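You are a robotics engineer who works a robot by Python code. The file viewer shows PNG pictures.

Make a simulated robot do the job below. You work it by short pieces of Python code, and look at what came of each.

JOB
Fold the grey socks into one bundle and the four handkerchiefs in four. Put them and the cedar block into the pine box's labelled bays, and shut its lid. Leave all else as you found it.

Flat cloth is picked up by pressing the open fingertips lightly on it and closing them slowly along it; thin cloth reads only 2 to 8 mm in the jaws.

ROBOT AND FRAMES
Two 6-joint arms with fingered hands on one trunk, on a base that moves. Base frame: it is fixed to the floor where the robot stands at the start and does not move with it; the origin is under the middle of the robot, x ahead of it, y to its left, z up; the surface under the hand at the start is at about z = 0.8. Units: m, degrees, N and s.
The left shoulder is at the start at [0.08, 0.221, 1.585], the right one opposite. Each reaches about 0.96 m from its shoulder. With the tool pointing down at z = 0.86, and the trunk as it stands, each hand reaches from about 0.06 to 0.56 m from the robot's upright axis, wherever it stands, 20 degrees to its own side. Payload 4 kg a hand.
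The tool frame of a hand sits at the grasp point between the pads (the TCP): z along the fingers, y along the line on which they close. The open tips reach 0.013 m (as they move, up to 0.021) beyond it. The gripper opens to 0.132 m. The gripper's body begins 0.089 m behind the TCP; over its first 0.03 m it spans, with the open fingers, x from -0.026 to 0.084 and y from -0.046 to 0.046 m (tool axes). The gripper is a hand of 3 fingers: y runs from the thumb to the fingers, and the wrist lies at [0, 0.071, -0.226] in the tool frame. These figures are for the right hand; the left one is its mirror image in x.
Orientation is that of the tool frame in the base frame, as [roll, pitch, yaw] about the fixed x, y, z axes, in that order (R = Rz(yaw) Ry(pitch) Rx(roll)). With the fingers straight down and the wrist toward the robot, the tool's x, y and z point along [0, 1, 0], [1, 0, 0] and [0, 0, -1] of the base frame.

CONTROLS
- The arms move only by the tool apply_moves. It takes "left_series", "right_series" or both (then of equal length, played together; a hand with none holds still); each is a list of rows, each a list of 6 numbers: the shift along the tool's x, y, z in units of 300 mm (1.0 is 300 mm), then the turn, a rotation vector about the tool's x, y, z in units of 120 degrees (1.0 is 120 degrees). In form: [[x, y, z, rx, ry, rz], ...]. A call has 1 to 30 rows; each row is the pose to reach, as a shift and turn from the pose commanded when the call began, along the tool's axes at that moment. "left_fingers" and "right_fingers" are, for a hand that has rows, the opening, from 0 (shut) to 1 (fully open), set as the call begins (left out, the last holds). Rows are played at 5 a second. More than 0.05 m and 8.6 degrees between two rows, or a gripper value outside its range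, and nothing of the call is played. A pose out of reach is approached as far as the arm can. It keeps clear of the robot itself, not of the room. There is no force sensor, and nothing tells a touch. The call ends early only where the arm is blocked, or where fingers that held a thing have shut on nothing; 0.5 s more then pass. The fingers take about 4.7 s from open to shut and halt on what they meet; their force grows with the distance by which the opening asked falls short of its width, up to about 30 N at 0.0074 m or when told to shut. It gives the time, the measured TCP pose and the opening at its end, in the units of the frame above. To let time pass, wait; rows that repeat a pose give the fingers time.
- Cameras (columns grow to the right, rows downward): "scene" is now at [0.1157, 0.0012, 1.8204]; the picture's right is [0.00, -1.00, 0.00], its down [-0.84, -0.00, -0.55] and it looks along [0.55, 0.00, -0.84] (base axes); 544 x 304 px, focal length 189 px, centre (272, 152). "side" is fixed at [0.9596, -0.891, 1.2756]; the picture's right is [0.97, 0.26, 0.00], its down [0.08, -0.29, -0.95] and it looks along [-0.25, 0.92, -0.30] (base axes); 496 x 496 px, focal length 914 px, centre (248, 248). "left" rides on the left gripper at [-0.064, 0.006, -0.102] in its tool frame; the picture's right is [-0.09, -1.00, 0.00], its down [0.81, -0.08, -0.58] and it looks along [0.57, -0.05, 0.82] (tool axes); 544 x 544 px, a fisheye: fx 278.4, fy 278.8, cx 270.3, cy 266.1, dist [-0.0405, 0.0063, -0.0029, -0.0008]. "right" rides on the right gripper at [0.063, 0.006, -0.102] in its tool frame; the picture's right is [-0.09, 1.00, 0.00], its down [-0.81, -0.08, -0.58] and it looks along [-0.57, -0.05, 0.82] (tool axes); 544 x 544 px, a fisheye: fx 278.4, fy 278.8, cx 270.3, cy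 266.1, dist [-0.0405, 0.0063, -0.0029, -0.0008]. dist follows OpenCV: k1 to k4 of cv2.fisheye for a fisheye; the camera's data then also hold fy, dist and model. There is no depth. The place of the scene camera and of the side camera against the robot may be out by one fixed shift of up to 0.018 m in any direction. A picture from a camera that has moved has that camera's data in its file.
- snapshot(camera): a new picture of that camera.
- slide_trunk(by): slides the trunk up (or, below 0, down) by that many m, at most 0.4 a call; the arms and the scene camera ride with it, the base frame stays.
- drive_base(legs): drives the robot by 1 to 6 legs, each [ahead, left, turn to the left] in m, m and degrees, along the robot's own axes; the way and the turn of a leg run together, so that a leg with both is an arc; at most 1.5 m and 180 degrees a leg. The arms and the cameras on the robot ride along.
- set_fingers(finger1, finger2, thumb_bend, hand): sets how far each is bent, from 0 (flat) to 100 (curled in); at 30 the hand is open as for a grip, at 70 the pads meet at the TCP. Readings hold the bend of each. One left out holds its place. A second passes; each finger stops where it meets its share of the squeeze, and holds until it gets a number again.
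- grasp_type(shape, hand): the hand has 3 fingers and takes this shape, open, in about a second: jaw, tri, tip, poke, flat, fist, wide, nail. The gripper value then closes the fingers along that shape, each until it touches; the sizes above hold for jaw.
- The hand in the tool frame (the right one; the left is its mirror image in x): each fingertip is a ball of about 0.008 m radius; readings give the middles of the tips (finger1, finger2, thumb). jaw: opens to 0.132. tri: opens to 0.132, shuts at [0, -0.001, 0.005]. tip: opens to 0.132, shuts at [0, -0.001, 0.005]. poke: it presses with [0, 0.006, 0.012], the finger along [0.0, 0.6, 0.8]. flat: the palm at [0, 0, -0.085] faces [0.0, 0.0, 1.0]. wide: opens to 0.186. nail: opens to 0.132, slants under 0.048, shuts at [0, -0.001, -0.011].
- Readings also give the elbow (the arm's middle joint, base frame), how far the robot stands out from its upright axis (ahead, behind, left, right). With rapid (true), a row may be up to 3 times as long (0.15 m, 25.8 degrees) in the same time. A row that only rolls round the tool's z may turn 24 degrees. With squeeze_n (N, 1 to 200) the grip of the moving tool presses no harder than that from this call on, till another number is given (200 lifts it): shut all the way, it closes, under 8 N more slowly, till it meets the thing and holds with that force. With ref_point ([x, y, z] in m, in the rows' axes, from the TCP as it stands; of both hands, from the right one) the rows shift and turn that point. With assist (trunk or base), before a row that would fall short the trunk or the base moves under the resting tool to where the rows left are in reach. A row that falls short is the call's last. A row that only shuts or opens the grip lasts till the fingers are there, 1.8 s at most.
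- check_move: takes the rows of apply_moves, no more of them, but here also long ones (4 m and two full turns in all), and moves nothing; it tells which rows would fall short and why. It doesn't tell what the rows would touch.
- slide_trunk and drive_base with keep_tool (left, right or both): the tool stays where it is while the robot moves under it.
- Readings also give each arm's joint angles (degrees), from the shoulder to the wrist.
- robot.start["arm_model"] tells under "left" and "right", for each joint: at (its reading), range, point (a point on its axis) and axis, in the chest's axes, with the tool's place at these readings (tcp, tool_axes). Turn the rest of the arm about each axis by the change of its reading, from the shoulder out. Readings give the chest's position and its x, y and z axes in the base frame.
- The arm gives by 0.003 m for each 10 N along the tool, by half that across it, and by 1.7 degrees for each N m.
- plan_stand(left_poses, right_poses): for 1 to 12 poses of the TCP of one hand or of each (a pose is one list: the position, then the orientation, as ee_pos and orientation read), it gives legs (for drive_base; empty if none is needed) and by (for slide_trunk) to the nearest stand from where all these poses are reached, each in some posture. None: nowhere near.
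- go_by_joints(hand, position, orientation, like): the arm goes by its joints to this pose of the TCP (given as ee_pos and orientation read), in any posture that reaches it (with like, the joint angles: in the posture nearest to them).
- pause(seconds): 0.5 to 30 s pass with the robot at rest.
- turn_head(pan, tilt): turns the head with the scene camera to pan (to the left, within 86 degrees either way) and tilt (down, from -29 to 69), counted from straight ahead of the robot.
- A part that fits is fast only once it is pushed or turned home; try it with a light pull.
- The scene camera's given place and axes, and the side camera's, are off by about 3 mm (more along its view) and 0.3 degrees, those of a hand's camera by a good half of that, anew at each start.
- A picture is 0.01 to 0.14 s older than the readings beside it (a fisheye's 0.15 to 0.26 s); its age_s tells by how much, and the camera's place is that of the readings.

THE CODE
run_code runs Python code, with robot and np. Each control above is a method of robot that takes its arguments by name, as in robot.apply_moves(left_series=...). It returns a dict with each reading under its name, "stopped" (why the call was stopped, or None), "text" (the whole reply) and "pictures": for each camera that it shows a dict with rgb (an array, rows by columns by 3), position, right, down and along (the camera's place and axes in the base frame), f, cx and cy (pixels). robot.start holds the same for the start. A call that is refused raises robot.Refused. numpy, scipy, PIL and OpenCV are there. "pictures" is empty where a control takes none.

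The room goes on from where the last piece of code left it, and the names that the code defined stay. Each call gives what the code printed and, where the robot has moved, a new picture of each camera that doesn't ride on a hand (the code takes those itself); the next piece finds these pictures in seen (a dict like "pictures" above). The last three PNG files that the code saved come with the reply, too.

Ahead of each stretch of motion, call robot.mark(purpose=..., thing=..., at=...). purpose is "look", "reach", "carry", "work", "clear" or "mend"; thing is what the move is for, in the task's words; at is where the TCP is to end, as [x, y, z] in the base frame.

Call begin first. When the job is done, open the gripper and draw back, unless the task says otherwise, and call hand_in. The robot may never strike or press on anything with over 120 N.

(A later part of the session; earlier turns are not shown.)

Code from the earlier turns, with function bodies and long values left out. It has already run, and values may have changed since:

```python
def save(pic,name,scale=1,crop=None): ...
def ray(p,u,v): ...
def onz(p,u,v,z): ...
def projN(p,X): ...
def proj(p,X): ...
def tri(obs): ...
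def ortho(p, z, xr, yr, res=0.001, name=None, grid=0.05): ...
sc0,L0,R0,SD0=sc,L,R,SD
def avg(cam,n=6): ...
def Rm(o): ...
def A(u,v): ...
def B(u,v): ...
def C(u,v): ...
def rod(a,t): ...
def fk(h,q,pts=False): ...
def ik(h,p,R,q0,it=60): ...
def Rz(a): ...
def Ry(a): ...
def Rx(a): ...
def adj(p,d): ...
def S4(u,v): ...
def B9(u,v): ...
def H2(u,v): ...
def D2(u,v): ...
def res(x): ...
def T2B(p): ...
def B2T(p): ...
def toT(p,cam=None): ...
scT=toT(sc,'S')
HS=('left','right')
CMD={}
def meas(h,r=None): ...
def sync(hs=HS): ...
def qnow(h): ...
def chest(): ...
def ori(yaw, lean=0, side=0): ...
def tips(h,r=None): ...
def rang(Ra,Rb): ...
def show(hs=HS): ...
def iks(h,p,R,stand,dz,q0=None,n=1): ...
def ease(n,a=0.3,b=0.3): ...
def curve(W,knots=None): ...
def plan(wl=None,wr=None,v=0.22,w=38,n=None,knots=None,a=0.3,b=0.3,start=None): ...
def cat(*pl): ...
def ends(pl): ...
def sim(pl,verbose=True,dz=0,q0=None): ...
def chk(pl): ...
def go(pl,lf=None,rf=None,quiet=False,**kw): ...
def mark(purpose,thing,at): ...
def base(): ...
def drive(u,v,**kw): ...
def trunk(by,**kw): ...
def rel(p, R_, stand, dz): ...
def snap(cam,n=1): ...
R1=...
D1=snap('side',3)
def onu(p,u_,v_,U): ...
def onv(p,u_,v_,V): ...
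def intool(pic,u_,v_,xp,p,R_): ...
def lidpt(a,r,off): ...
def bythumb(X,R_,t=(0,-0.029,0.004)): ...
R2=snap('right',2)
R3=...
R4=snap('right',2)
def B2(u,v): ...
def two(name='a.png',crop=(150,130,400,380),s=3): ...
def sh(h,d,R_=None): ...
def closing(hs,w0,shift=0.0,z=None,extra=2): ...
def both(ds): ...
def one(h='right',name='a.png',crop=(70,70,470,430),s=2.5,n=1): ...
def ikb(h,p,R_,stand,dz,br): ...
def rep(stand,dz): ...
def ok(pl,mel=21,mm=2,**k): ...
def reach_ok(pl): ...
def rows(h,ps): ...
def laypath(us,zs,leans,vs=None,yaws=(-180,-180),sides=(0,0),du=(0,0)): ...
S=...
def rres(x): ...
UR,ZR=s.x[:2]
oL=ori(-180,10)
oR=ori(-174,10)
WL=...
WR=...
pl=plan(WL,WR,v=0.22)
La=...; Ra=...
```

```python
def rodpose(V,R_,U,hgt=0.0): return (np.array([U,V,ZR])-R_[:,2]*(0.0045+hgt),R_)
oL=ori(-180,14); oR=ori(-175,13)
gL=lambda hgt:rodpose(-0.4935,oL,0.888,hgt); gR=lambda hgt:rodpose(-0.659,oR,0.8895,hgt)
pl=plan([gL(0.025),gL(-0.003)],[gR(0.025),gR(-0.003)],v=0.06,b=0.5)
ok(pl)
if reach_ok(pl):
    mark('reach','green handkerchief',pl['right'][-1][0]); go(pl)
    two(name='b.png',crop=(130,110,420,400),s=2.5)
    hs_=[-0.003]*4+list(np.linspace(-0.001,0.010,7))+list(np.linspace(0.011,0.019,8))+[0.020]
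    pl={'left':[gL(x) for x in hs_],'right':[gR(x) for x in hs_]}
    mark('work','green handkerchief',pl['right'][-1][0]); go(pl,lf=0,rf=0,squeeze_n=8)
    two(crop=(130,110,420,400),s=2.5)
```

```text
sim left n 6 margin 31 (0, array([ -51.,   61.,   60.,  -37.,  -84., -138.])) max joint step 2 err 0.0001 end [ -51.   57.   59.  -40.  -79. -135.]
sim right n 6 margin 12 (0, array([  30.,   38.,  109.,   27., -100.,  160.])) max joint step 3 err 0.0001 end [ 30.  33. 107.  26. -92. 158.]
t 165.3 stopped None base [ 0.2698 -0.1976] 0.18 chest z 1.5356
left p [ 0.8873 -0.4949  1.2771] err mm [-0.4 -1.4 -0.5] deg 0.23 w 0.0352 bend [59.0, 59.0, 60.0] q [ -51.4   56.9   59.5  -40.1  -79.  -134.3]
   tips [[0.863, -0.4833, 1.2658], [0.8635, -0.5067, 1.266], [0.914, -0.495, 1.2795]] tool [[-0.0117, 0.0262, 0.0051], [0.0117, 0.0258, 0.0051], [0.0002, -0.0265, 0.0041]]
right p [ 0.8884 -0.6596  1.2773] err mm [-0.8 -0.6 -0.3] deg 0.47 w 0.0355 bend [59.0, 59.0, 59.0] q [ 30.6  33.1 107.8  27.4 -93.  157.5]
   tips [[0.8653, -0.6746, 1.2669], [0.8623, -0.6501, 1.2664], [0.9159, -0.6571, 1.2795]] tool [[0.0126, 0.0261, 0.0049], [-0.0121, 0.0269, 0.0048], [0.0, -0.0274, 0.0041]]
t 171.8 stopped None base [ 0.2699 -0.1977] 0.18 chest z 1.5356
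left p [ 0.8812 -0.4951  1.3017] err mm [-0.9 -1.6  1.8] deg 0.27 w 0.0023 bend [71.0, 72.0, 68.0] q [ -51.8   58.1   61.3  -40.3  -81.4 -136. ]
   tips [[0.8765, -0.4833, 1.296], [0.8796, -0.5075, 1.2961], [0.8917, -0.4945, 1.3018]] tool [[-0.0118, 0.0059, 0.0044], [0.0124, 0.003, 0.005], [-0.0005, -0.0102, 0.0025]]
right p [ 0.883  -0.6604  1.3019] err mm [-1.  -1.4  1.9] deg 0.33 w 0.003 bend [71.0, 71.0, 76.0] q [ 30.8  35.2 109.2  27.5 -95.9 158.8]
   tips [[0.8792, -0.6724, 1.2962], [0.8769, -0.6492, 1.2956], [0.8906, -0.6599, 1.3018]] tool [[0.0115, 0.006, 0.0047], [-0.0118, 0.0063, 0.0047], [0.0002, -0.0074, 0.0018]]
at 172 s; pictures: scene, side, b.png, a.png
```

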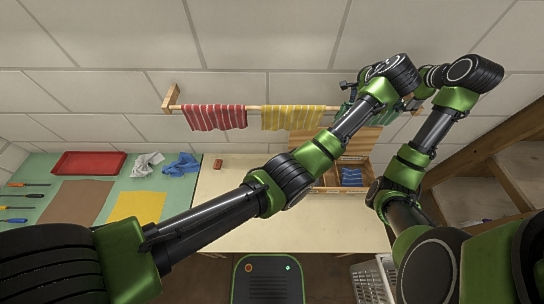

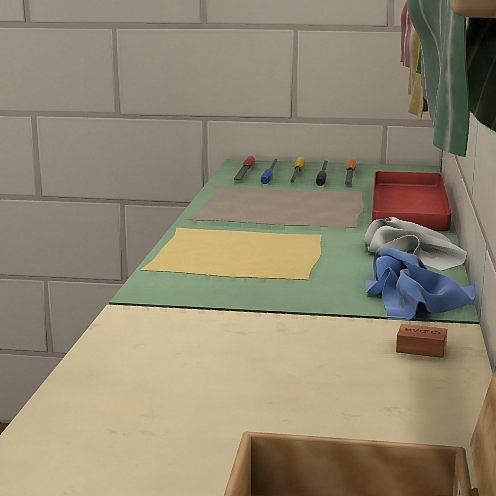

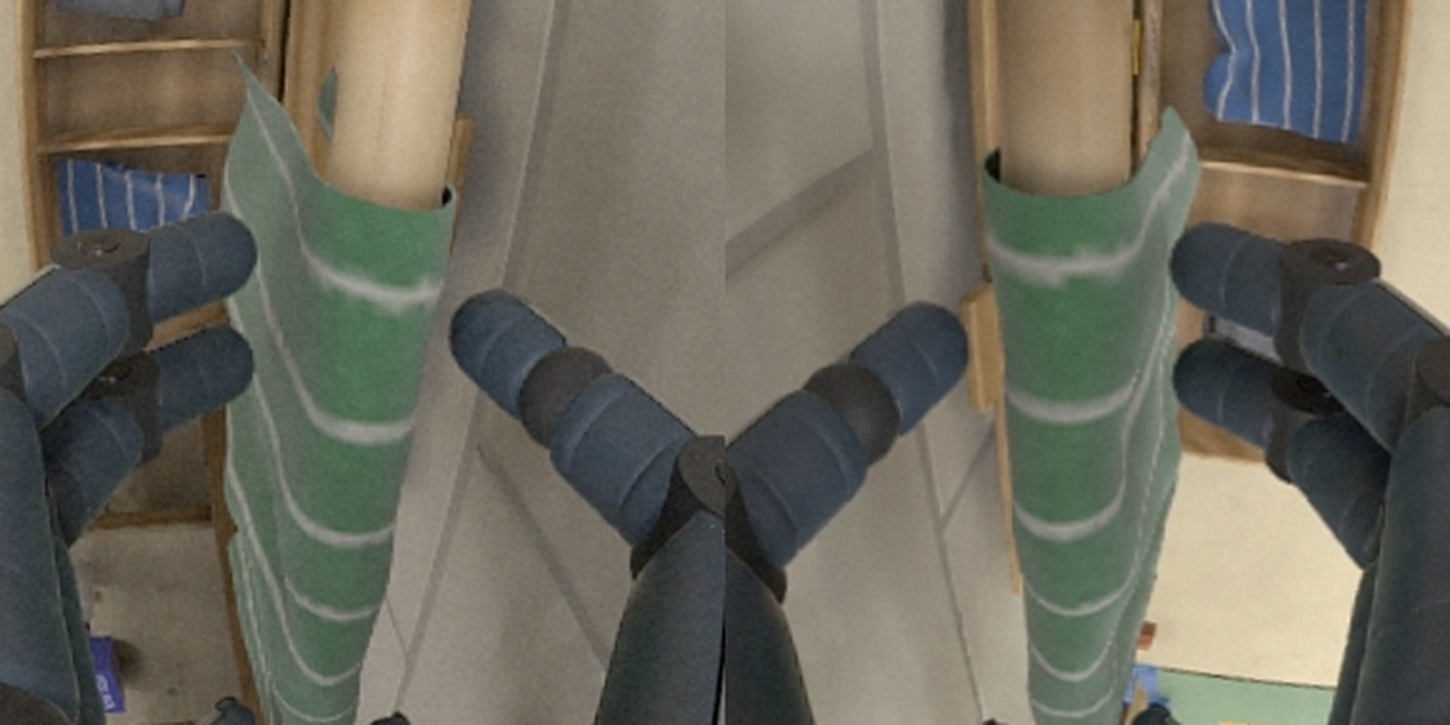

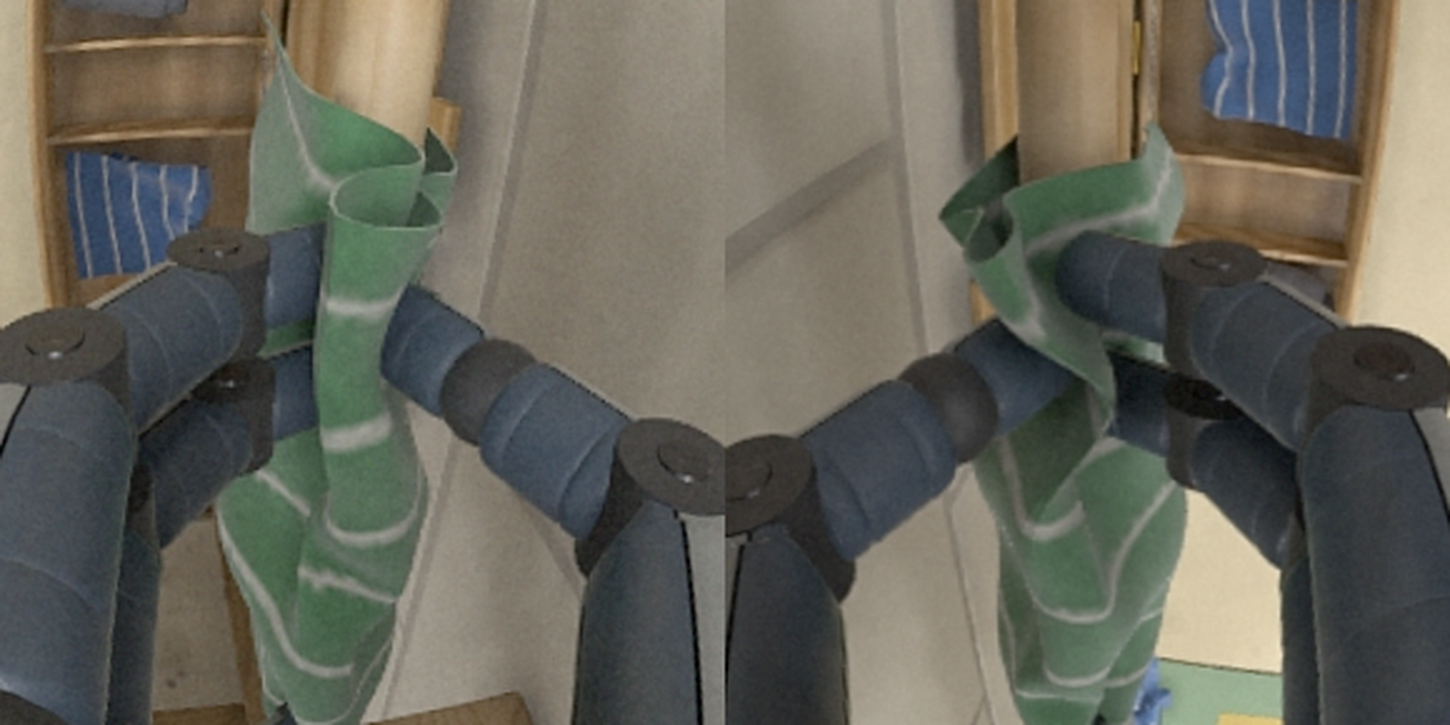

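```python
WL=[(np.array([0.868,-0.493,1.35]),ori(-180,18)),(np.array([0.82,-0.487,1.385]),ori(-180,22)),(np.array([0.755,-0.47,1.35]),ori(-180,20)),(np.array([0.705,-0.43,1.18]),ori(-180,10)),(np.array([0.686,-0.396,0.945]),ori(-180,0))]
WR=[(np.array([0.869,-0.660,1.35]),ori(-174,18)),(np.array([0.82,-0.656,1.385]),ori(-173,23)),(np.array([0.755,-0.64,1.35]),ori(-173,22)),(np.array([0.705,-0.60,1.18]),ori(-174,10)),(np.array([0.686,-0.566,0.945]),ori(-180,0))]
p1=plan(WL[:3],WR[:3],v=0.09,b=0.1); p2=plan(WL[3:],WR[3:],v=0.17,start=ends(p1),a=0.15,b=0.45)
pl=cat({h:[CMD[h]]*2 for h in HS},p1,p2)
ok(pl)
if reach_ok(pl):
    mark('carry','green handkerchief',pl['right'][-1][0]); go(pl,lf=0,rf=0,squeeze_n=200)
    two(crop=(50,50,500,450),s=1.7); S=snap('scene',2); save(S,'c.png',9,(280,170,390,260))
```

```text
sim left n 33 margin 18 (19, array([ -62.,   39.,   96.,  -47.,  -97., -141.])) max joint step 4 err 0.0001 end [ -57.   18.   75.  -34.  -72. -118.]
sim right n 33 margin 7 (13, array([  39.,   33.,  130.,   40., -105.,  165.])) max joint step 5 err 0.0001 end [ 28. -12. 110.  20. -63. 148.]
t 181.1 stopped None base [ 0.2698 -0.1976] 0.18 chest z 1.5356
left p [ 0.6865 -0.3971  0.9447] err mm [ 0.5 -1.1 -0.3] deg 0.42 w 0.0029 bend [72.0, 73.0, 68.0] q [ -57.9   17.9   75.2  -35.1  -72.3 -117.7]
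   tips [[0.6822, -0.3851, 0.9397], [0.6848, -0.4091, 0.9399], [0.6938, -0.3965, 0.9431]] tool [[-0.012, 0.0044, 0.005], [0.012, 0.0017, 0.0047], [-0.0006, -0.0073, 0.0016]]
right p [ 0.6861 -0.567   0.9446] err mm [ 0.1 -1.  -0.4] deg 0.53 w 0.0029 bend [72.0, 72.0, 77.0] q [ 29.4 -12.3 110.2  21.2 -63.1 146.7]
   tips [[0.681, -0.5791, 0.9407], [0.6812, -0.555, 0.9412], [0.6912, -0.5668, 0.9436]] tool [[0.0121, 0.0052, 0.0038], [-0.012, 0.0049, 0.0034], [-0.0002, -0.0051, 0.001]]
at 181 s; pictures: scene, side, a.png, c.png
```

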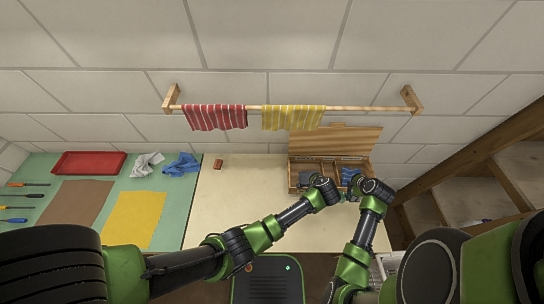

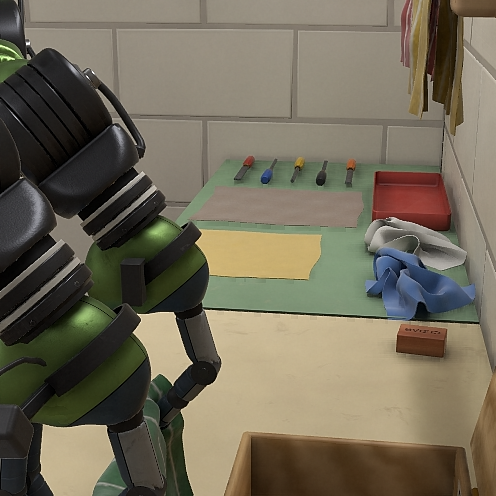

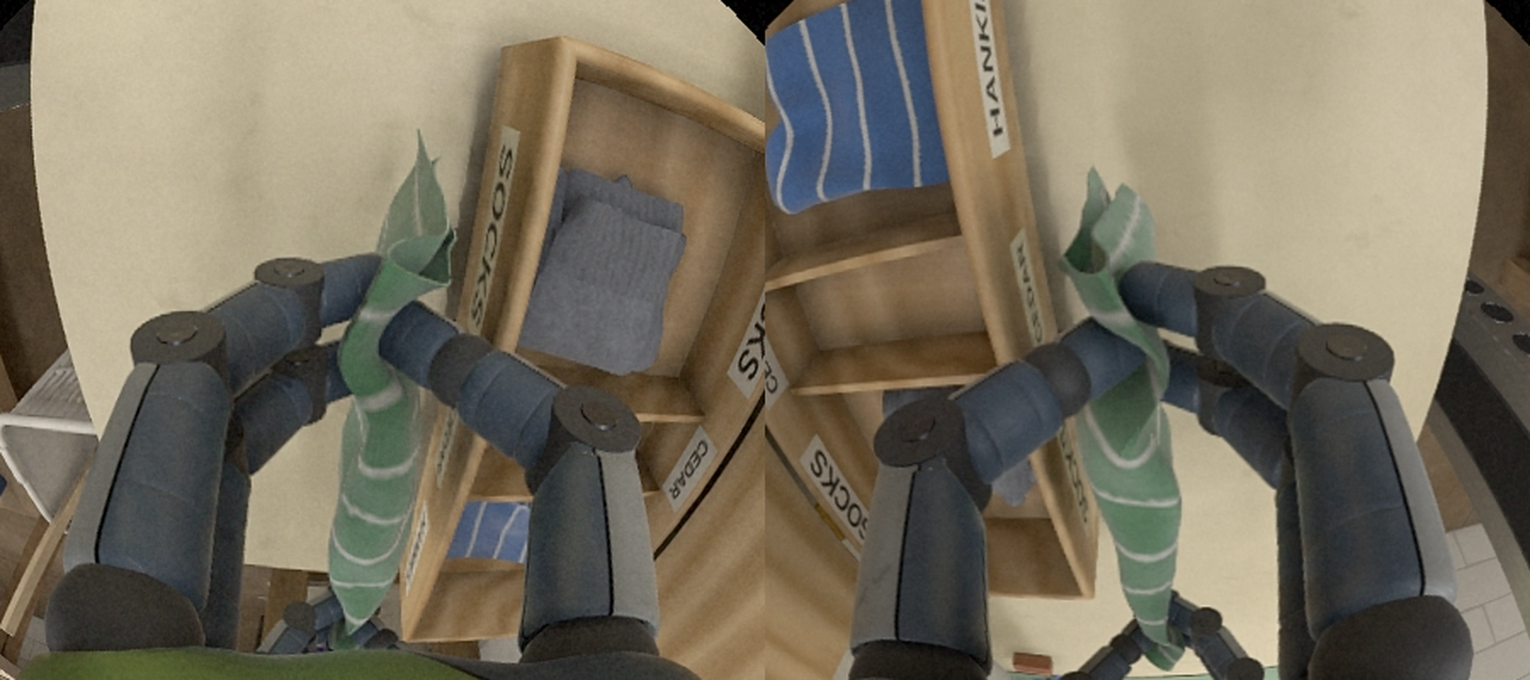

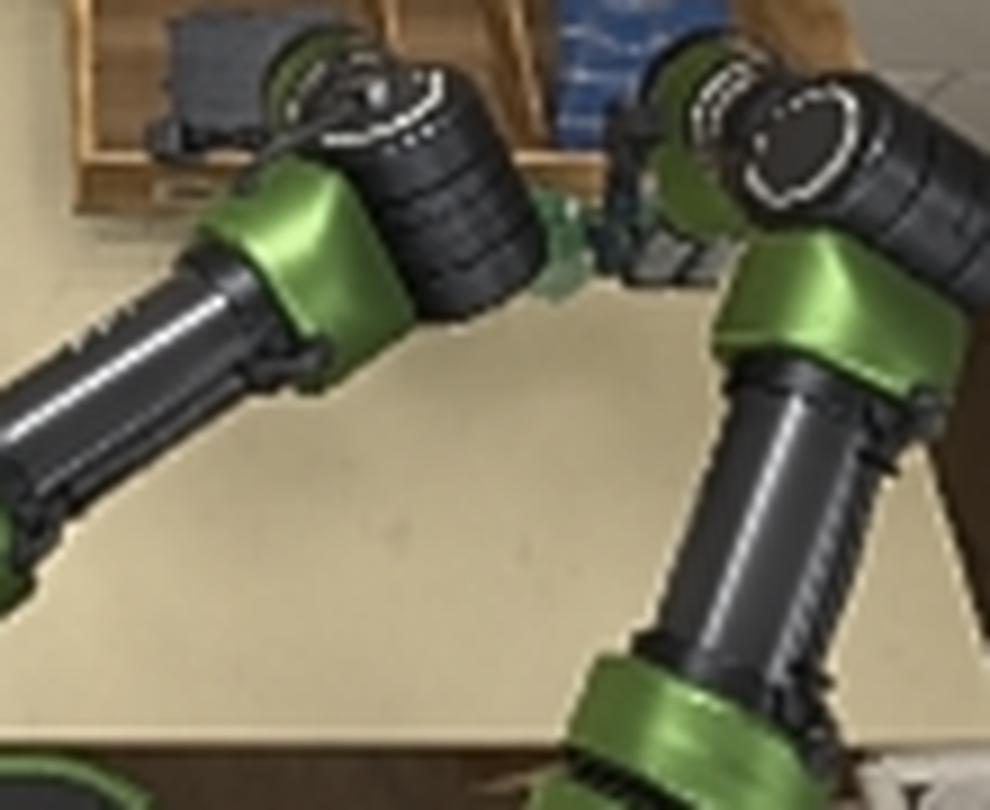

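```python
pl=plan(*laypath((0.694,0.66,0.612,0.578),(0.914,0.888,0.853,0.822),(0,2,4,6),vs=(-0.394,-0.568)),v=0.08)
if reach_ok(pl):
    mark('work','green handkerchief',pl['right'][-1][0]); go(pl)
    La,Ra=two(crop=(0,50,544,450),s=1.4)
    ortho(La,0.803,(0.5,0.75),(-0.66,-0.28),0.0005,'b.png'); ortho(Ra,0.803,(0.5,0.75),(-0.66,-0.28),0.0005,'c.png')
```

```text
CHECK: right hand would fall short: row 17 (row 17: the arm would meet the robot's body; short by 0.003 m and 0.0 degrees; the last pose is in reach with the trunk moved by 0.05 m; with assist the robot looks for a place from which the rows are in reach)
left fingertips at the last pose, as now bent (base frame): [[0.615, -0.312, 0.817], [0.62, -0.336, 0.817], [0.627, -0.323, 0.821]]
right fingertips at the last pose, as now bent (base frame): [[0.638, -0.51, 0.817], [0.635, -0.486, 0.818], [0.646, -0.497, 0.821]]
at 181 s; pictures: scene, side
```

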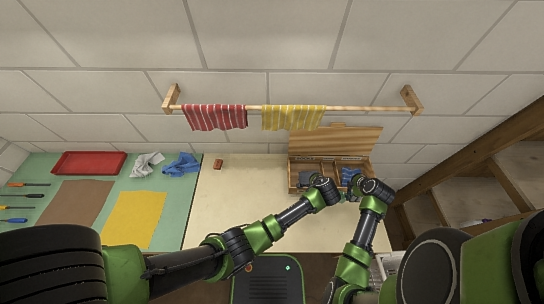

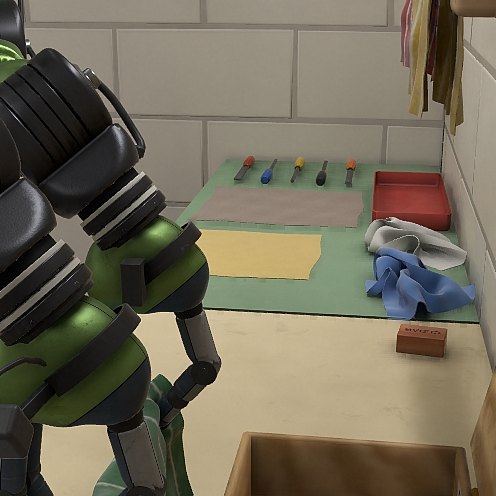

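```python
pl=plan(*laypath((0.694,0.66,0.610,0.574),(0.914,0.888,0.853,0.822),(0,0,0,0),vs=(-0.394,-0.568)),v=0.08)
if reach_ok(pl):
    mark('work','green handkerchief',pl['right'][-1][0]); go(pl)
    La,Ra=two(crop=(0,50,544,450),s=1.4)
    ortho(La,0.803,(0.5,0.75),(-0.66,-0.28),0.0005,'b.png'); ortho(Ra,0.803,(0.5,0.75),(-0.66,-0.28),0.0005,'c.png')
```

```text
t 185.3 stopped None base [ 0.2698 -0.1976] 0.18 chest z 1.5356
left p [ 0.5744 -0.3946  0.8213] err mm [ 0.4 -0.6 -0.7] deg 0.38 w 0.0029 bend [72.0, 73.0, 68.0] q [-69.8  13.9  59.6 -41.8 -64.6 -94.9]
   tips [[0.57, -0.3825, 0.8164], [0.5726, -0.4065, 0.8165], [0.5817, -0.394, 0.8197]] tool [[-0.012, 0.0044, 0.005], [0.012, 0.0017, 0.0047], [-0.0006, -0.0073, 0.0016]]
right p [ 0.5742 -0.5683  0.8218] err mm [ 0.2 -0.3 -0.2] deg 0.20 w 0.0029 bend [72.0, 72.0, 77.0] q [ 44.4 -22.3  97.1  36.2 -50.  117.8]
   tips [[0.569, -0.5804, 0.818], [0.5693, -0.5563, 0.8184], [0.5793, -0.5681, 0.8208]] tool [[0.0121, 0.0052, 0.0038], [-0.012, 0.0049, 0.0034], [-0.0002, -0.0051, 0.001]]
at 185 s; pictures: scene, side, a.png, b.png, c.png
```

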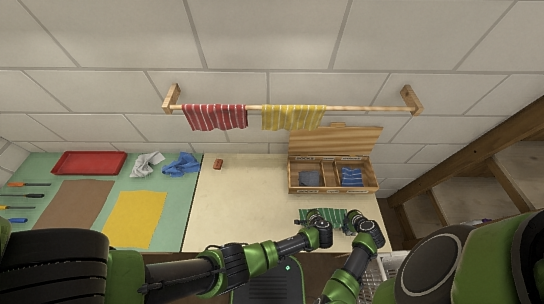

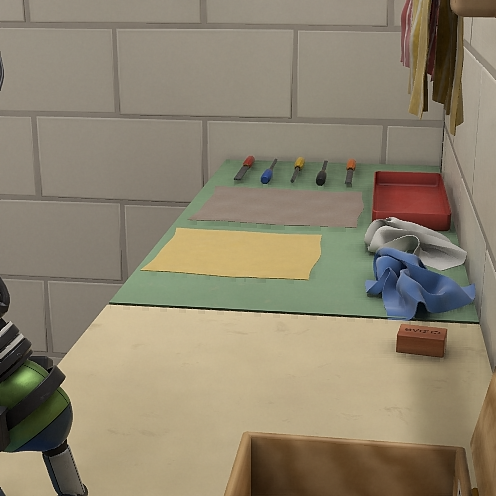

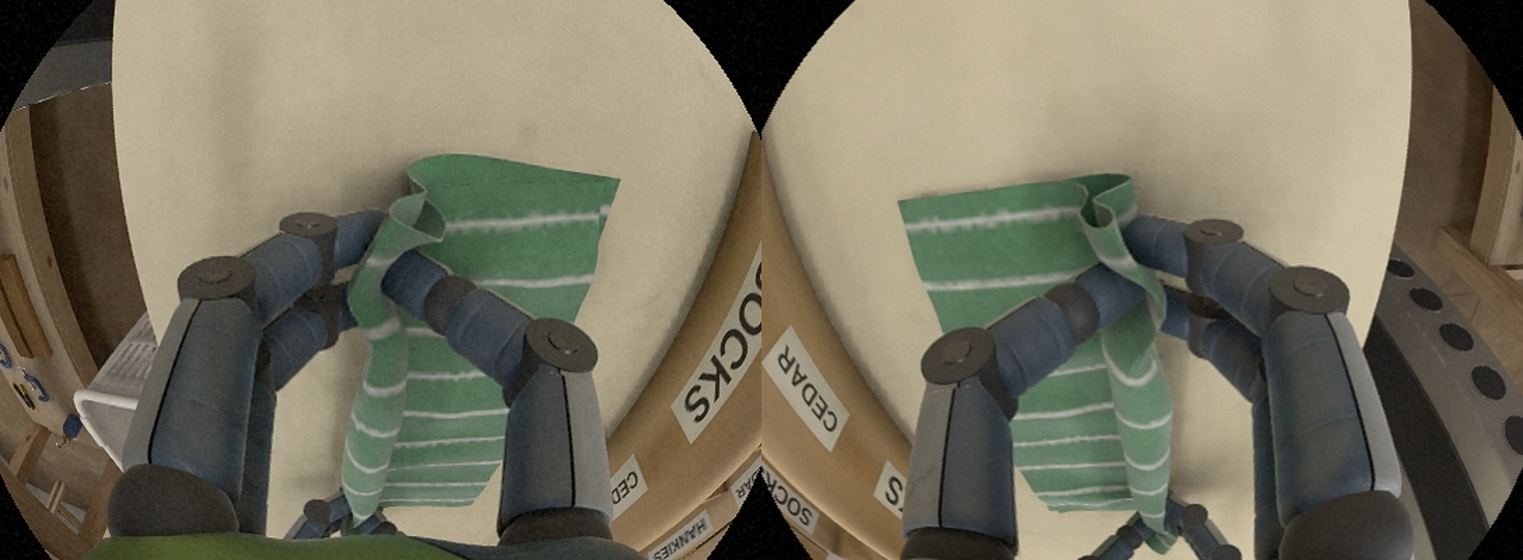

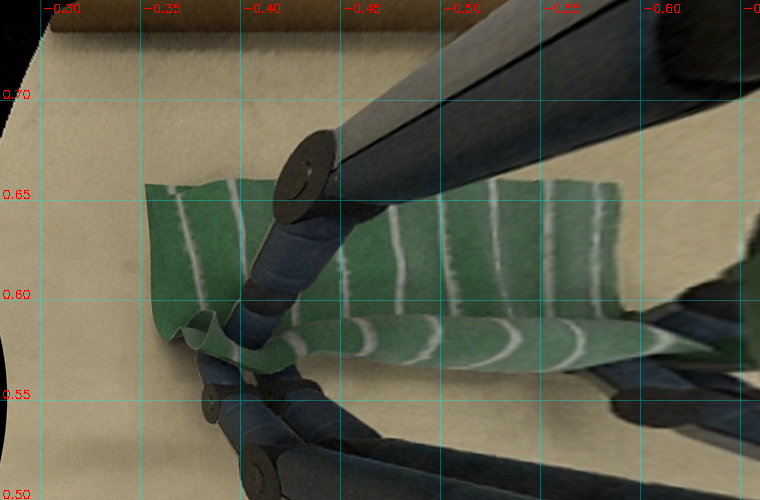

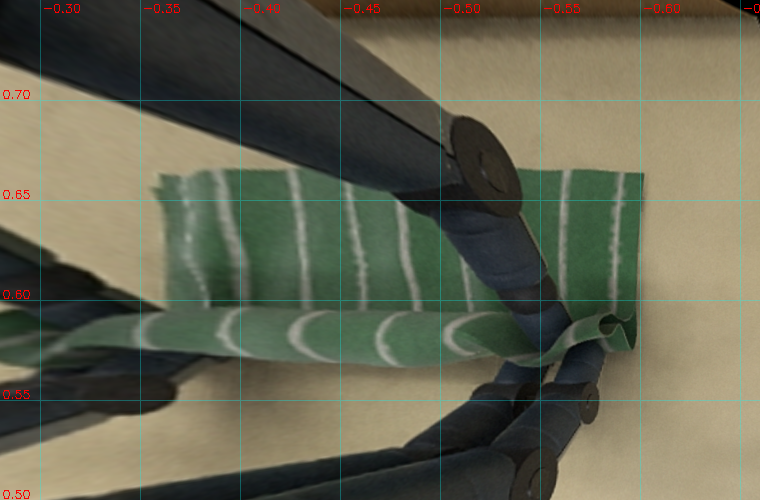

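```python
hold={h:[CMD[h]]*3 for h in HS}
p1=plan([sh('left',[-0.018,0,0.004],ori(-180,-4)),sh('left',[-0.036,0,0.014],ori(-180,-8))],[sh('right',[-0.018,0,0.004],ori(-178,-4)),sh('right',[-0.036,0,0.014],ori(-174,-9))],v=0.05,b=0.1)
p2=plan([(np.array([0.545,-0.385,0.87]),ori(-180,-6)),(np.array([0.59,-0.33,0.91]),ori(-180,0)),(np.array([0.63,-0.25,0.96]),ori(-180,5))],
        [(np.array([0.545,-0.562,0.865]),ori(-160,-8)),(np.array([0.585,-0.525,0.88]),ori(-128,-3)),(np.array([0.606,-0.478,0.875]),ori(-90))],v=0.15,w=42,a=0.1,start=ends(p1))
if reach_ok(cat(hold,p1,p2)):
    mark('clear','green handkerchief',p1['right'][-1][0]); go(cat(hold,p1),lf=0.02,rf=0.02,quiet=True)
    two(name='b.png',crop=(0,50,544,450),s=1.4)
    mark('reach','green handkerchief',p2['right'][-1][0]); go(p2,lf=0.036,rf=0.042)
    Ra=one(crop=(0,50,544,450),s=2,n=2); ortho(Ra,0.803,(0.5,0.75),(-0.66,-0.28),0.0004,'c.png')
```

```text
t 191.3 stopped None base [ 0.2698 -0.1976] 0.18 chest z 1.5356
left p [ 0.6301 -0.2499  0.9595] err mm [ 0.1  0.1 -0.5] deg 0.14 w 0.0365 bend [59.0, 59.0, 59.0] q [ -55.3   -7.7  107.2  -37.4  -73.7 -122.4]
   tips [[0.6047, -0.2384, 0.9533], [0.6044, -0.2619, 0.9533], [0.6571, -0.25, 0.9582]] tool [[-0.0115, 0.0258, 0.0039], [0.012, 0.0261, 0.0039], [0.0001, -0.0268, 0.0037]]
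right p [ 0.6064 -0.4785  0.8744] err mm [ 0.4 -0.5 -0.6] deg 0.18 w 0.0414 bend [57.0, 57.0, 57.0] q [  26.9  -13.7   99.7   36.1 -103.7   66.1]
   tips [[0.6184, -0.5077, 0.8697], [0.5946, -0.5079, 0.8675], [0.6075, -0.4485, 0.8705]] tool [[0.012, 0.0293, 0.0047], [-0.0118, 0.0294, 0.0069], [0.0012, -0.03, 0.0039]]
at 191 s; pictures: scene, side, b.png, a.png, c.png
```

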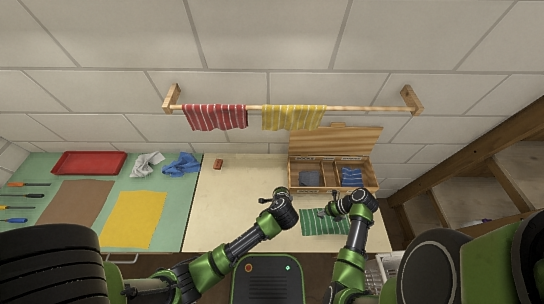

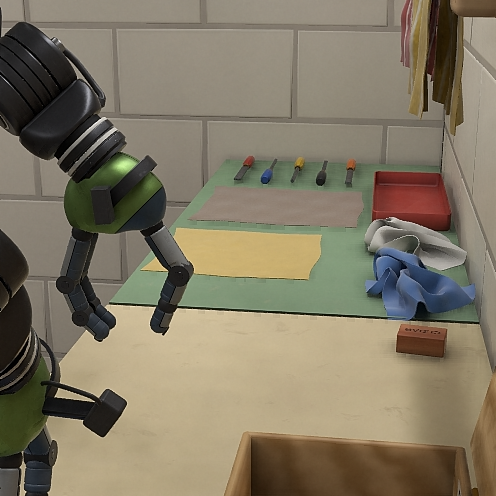

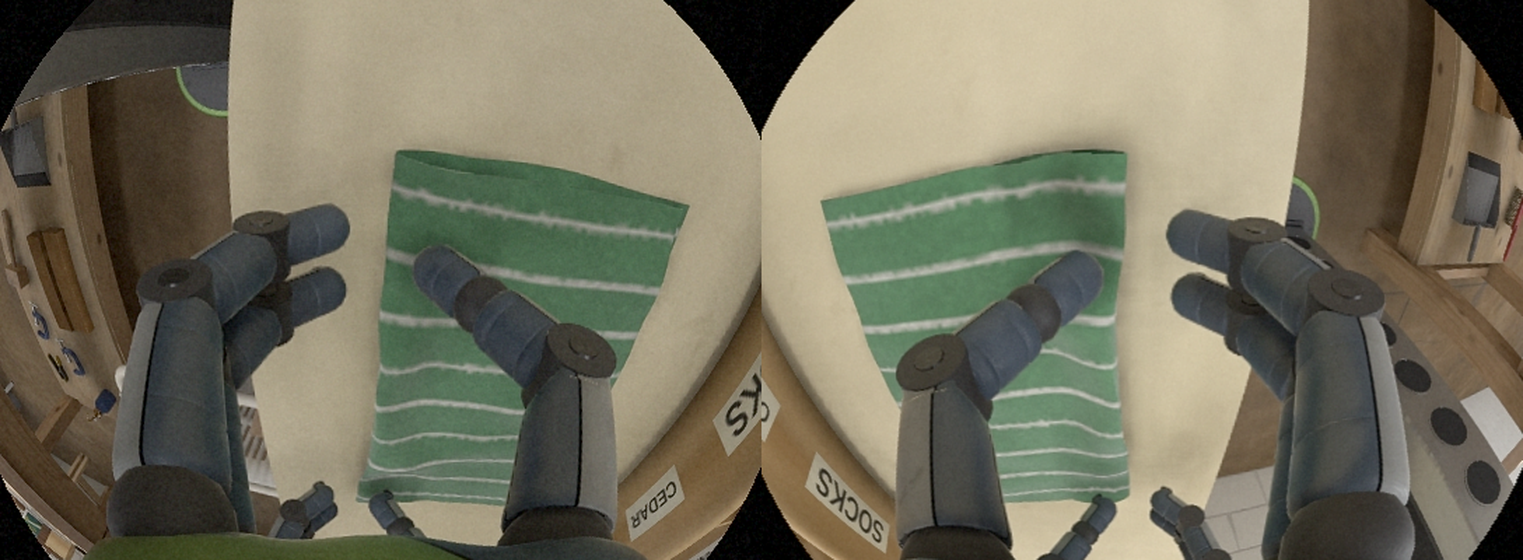

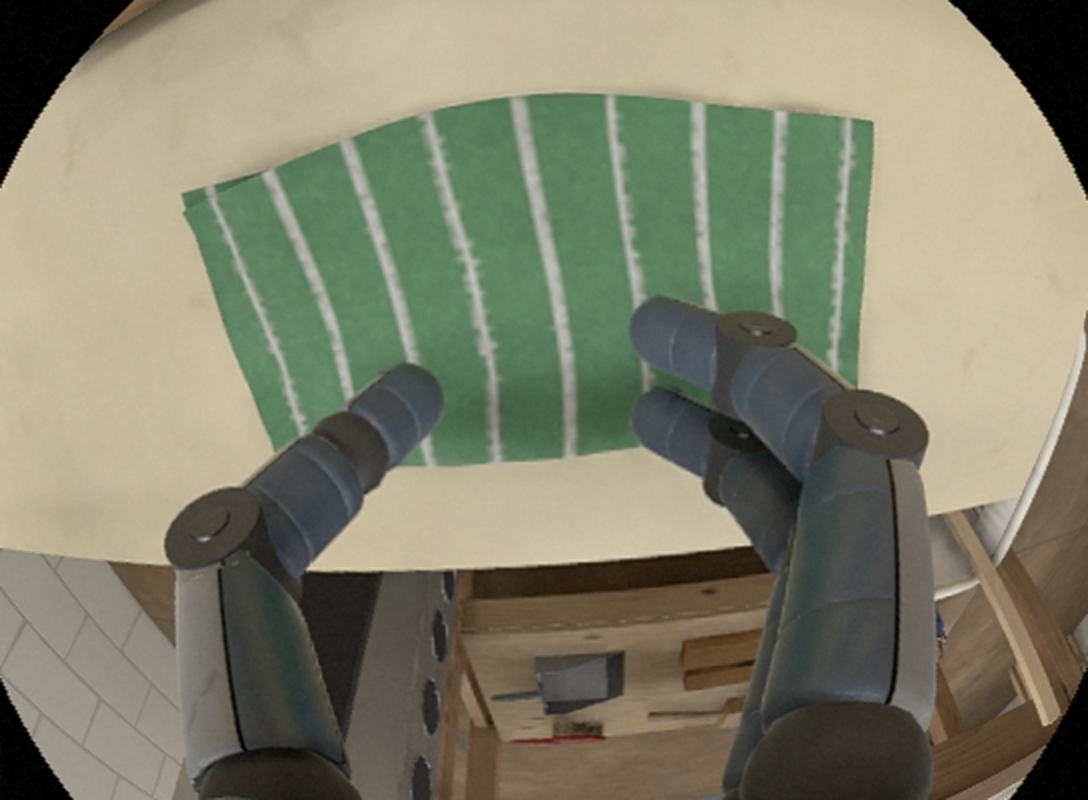

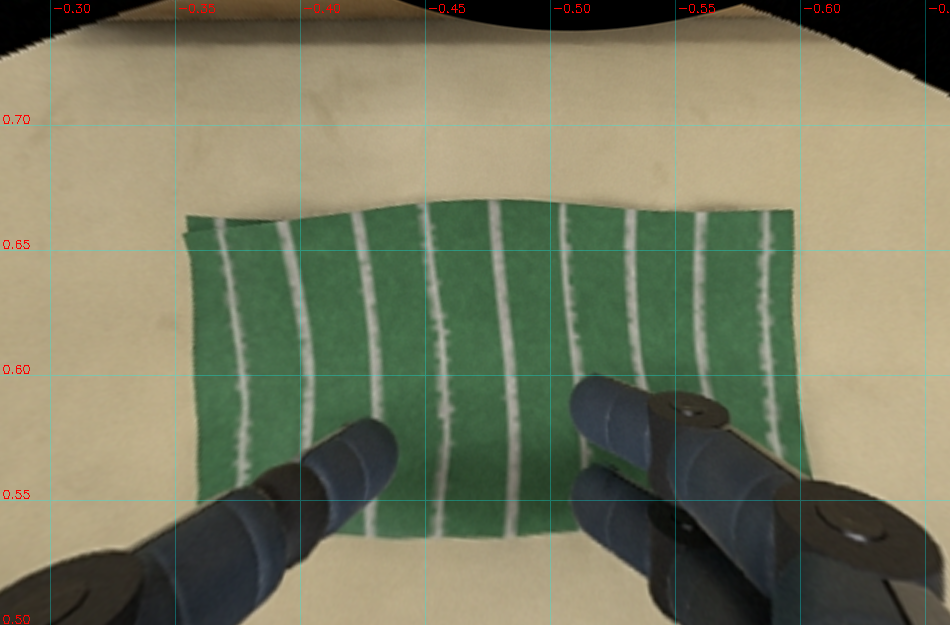

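```python
def pinch2(name,c,yaw,w=0.042,z=0.8143):
    pl=plan(wr=[(np.array([c[0],c[1],0.84]),ori(yaw)),(np.array([c[0],c[1],z]),ori(yaw))],v=0.08,b=0.6)
    if not reach_ok(pl): return False
    mark('reach',name,pl['right'][-1][0]); go(pl,rf=w,quiet=True)
    gv=meas('right')[0][2]-CMD['right'][0][2]; print('give',gv)
    if gv<0.0005: return False
    mark('work',name,pl['right'][-1][0]); go(closing(['right'],w,0,extra=1),rf=0); return True
if pinch2('green handkerchief',(0.605,-0.480),-89):
    one(crop=(0,50,544,450),s=2)
```

```text
give 0.0011999999999997568
t 196.9 stopped None base [ 0.2698 -0.1976] 0.18 chest z 1.5356
right p [ 0.6056 -0.481   0.8161] err mm [ 0.6 -1.   1.8] deg 0.50 w 0.0 bend [71.0, 71.0, 72.0] q [ 27.5 -11.4  87.6  34.9 -96.3  58.9]
   tips [[0.6179, -0.4855, 0.8116], [0.5937, -0.4863, 0.8116], [0.6053, -0.4755, 0.8135]] tool [[0.0122, 0.0047, 0.0046], [-0.012, 0.0051, 0.0044], [-0.0002, -0.0055, 0.0026]]
at 197 s; pictures: scene, side, a.png
```

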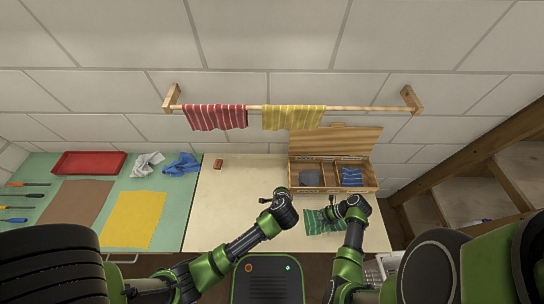

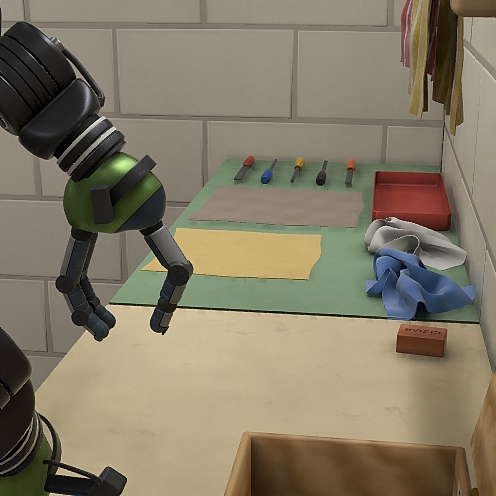

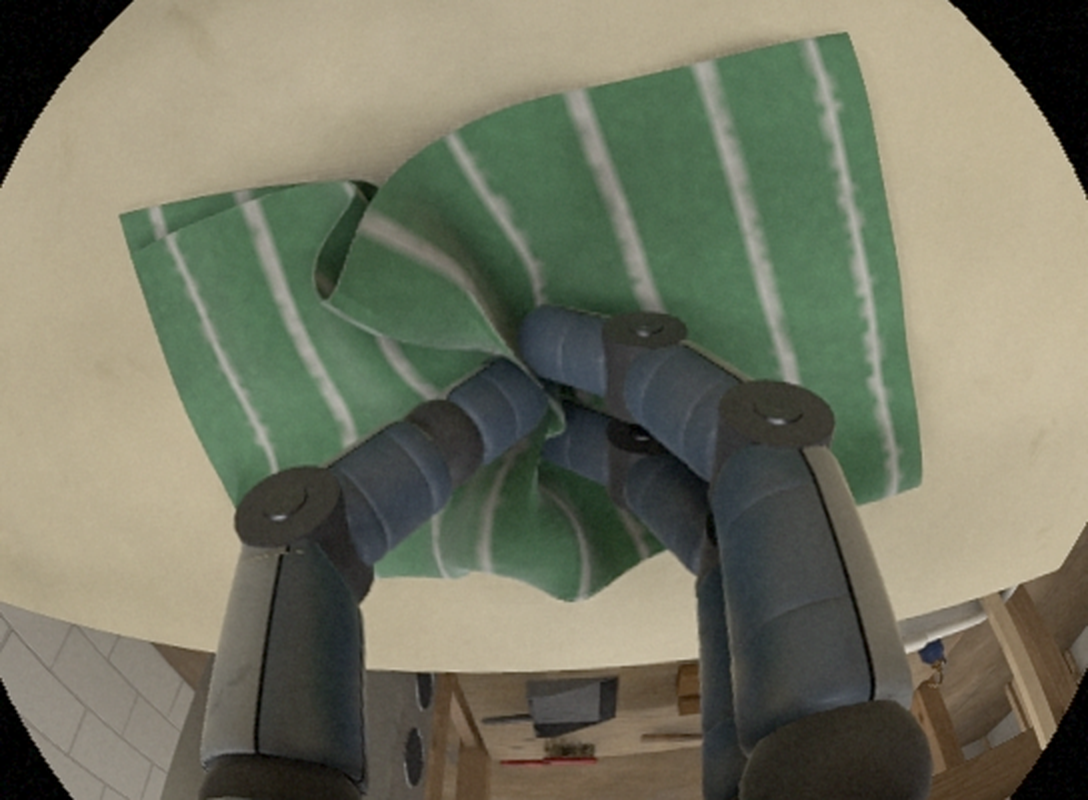

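```python
VB=-0.668
p1=plan(wr=[(np.array([0.607,-0.483,0.875]),ori(-92,1,-2)),(np.array([0.625,-0.53,0.94]),ori(-112,4,-6)),(np.array([0.648,-0.62,0.955]),ori(-148,5,-3)),(np.array([0.658,VB,0.938]),ori(-180,3))],v=0.13,w=42,b=0.2)
ok(p1)
if reach_ok(p1):
    mark('carry','green handkerchief',p1['right'][-1][0]); go(p1)
    one(crop=(0,50,544,450),s=2); La=snap('left',2); save(La,'b.png',6,(200,320,400,450)); S=snap('scene',2); save(S,'c.png',9,(300,160,410,250))
```

```text
sim right n 22 margin 14 (4, array([  27.,  -15.,  104.,   35., -101.,   70.])) max joint step 5 err 0.0001 end [ 47.  -7. 103.  33. -68. 128.]
t 201.9 stopped None base [ 0.2698 -0.1976] 0.18 chest z 1.5356
right p [ 0.6587 -0.6686  0.9375] err mm [ 0.7 -0.6 -0.5] deg 0.36 w 0.0 bend [71.0, 72.0, 73.0] q [ 48.1  -7.1 103.5  33.6 -68.3 126.9]
   tips [[0.6543, -0.6808, 0.9326], [0.6572, -0.6566, 0.9335], [0.6641, -0.6688, 0.9359]] tool [[0.0122, 0.0047, 0.0046], [-0.012, 0.0016, 0.0039], [0.0002, -0.0053, 0.0019]]
at 202 s; pictures: scene, side, a.png, b.png, c.png
```

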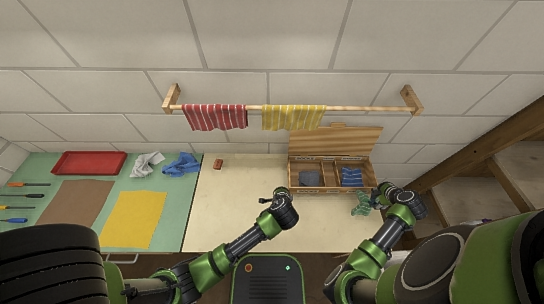

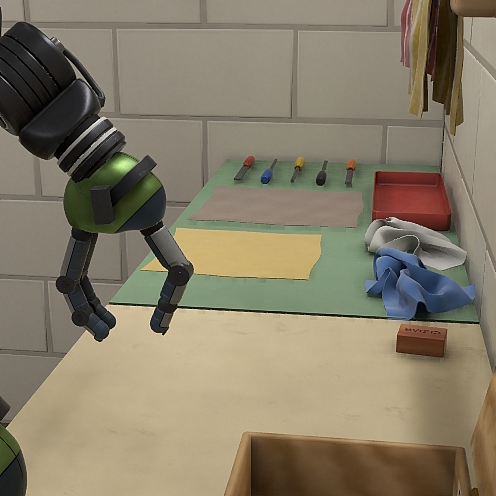

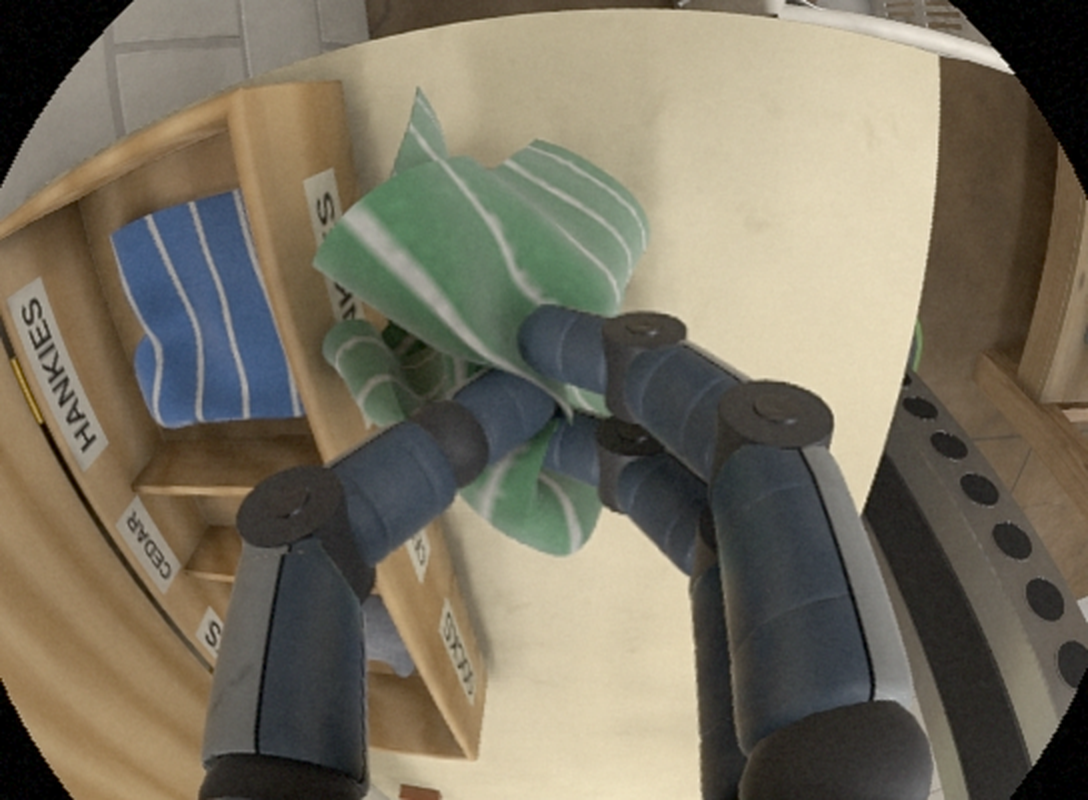

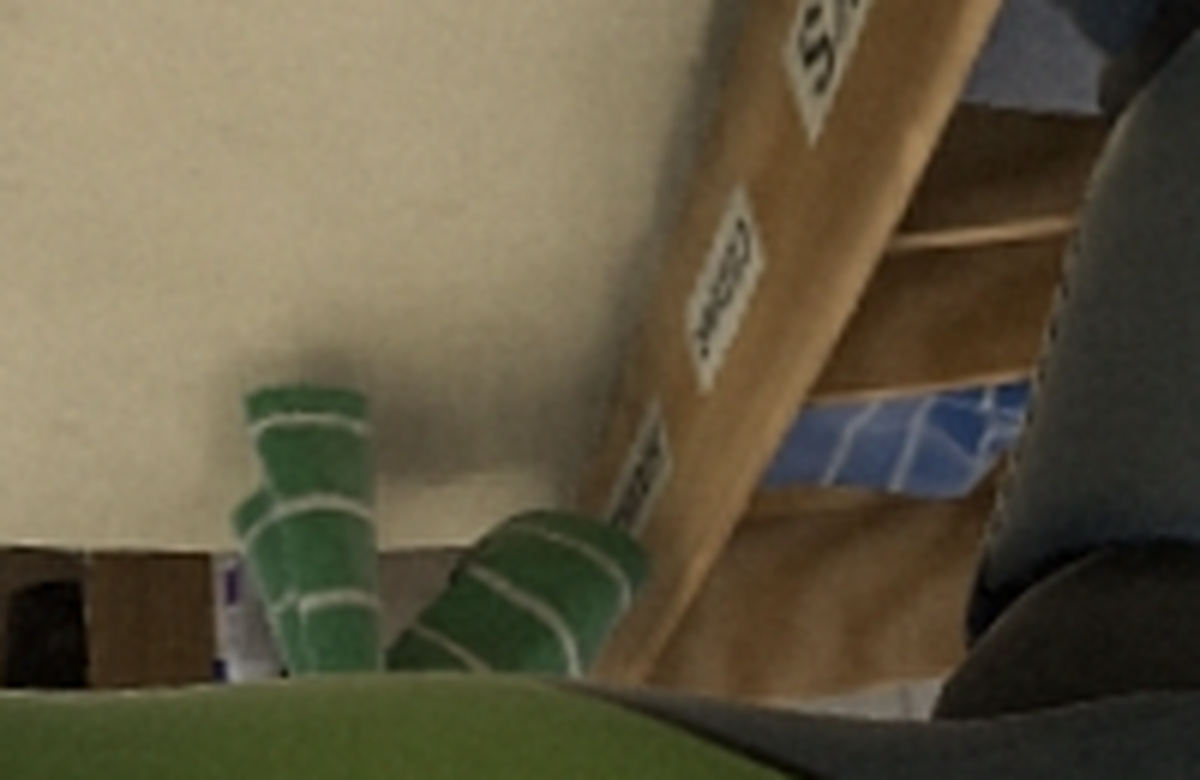

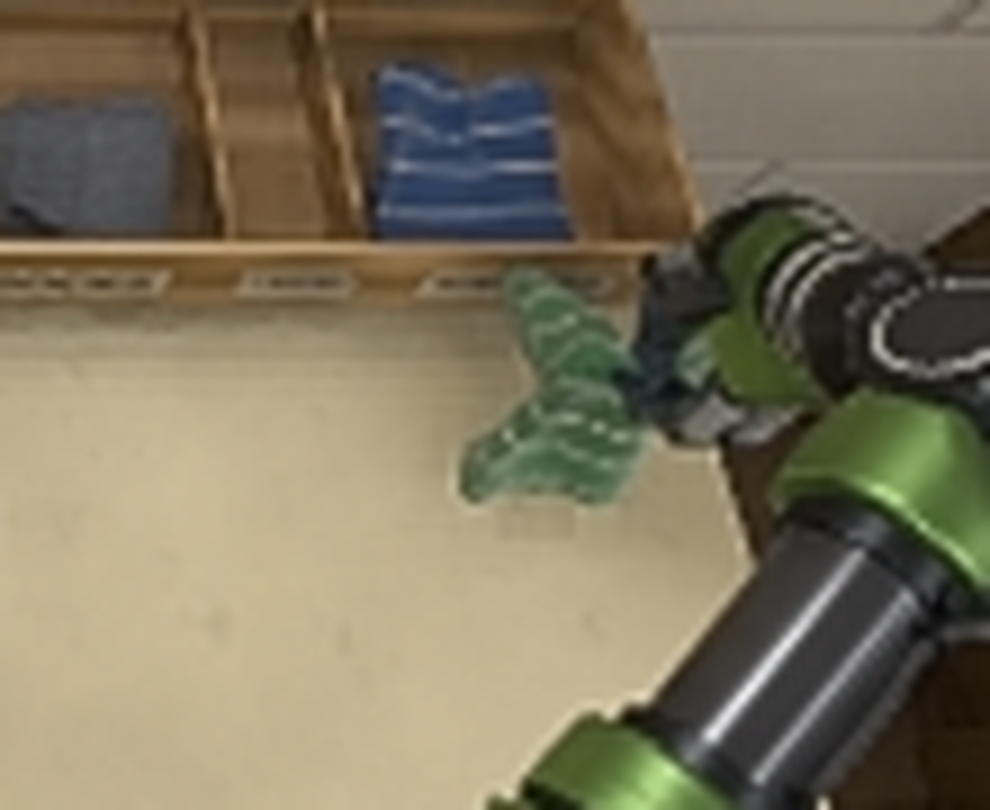

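```python
W=[(np.array([0.715,VB,0.922]),ori(-180,2)),(np.array([0.765,VB,0.909]),ori(-180,1)),(np.array([0.798,VB,0.884]),ori(-180,0)),(np.array([0.812,VB,0.860]),ori(-180,0)),(np.array([0.833,VB,0.846]),ori(-180,1)),(np.array([0.860,VB,0.845]),ori(-180,2))]
p2=plan(wr=W,v=0.08,a=0.15)
if reach_ok(p2):
    mark('carry','green handkerchief',p2['right'][-1][0]); go(p2)
    Ra=one(crop=(0,0,544,450),s=2); S=snap('scene',2); save(S,'c.png',9,(290,130,400,220))
```

```text
t 206.1 stopped None base [ 0.2698 -0.1976] 0.18 chest z 1.5356
right p [ 0.8599 -0.6678  0.8447] err mm [-0.1  0.2 -0.3] deg 0.43 w 0.0 bend [71.0, 72.0, 73.0] q [ 30.1  22.8  50.4  32.1 -40.  130.8]
   tips [[0.8555, -0.68, 0.8399], [0.8584, -0.6558, 0.8408], [0.8653, -0.6679, 0.843]] tool [[0.0122, 0.0047, 0.0046], [-0.012, 0.0016, 0.0039], [0.0002, -0.0053, 0.0019]]
at 206 s; pictures: scene, side, a.png, c.png
```

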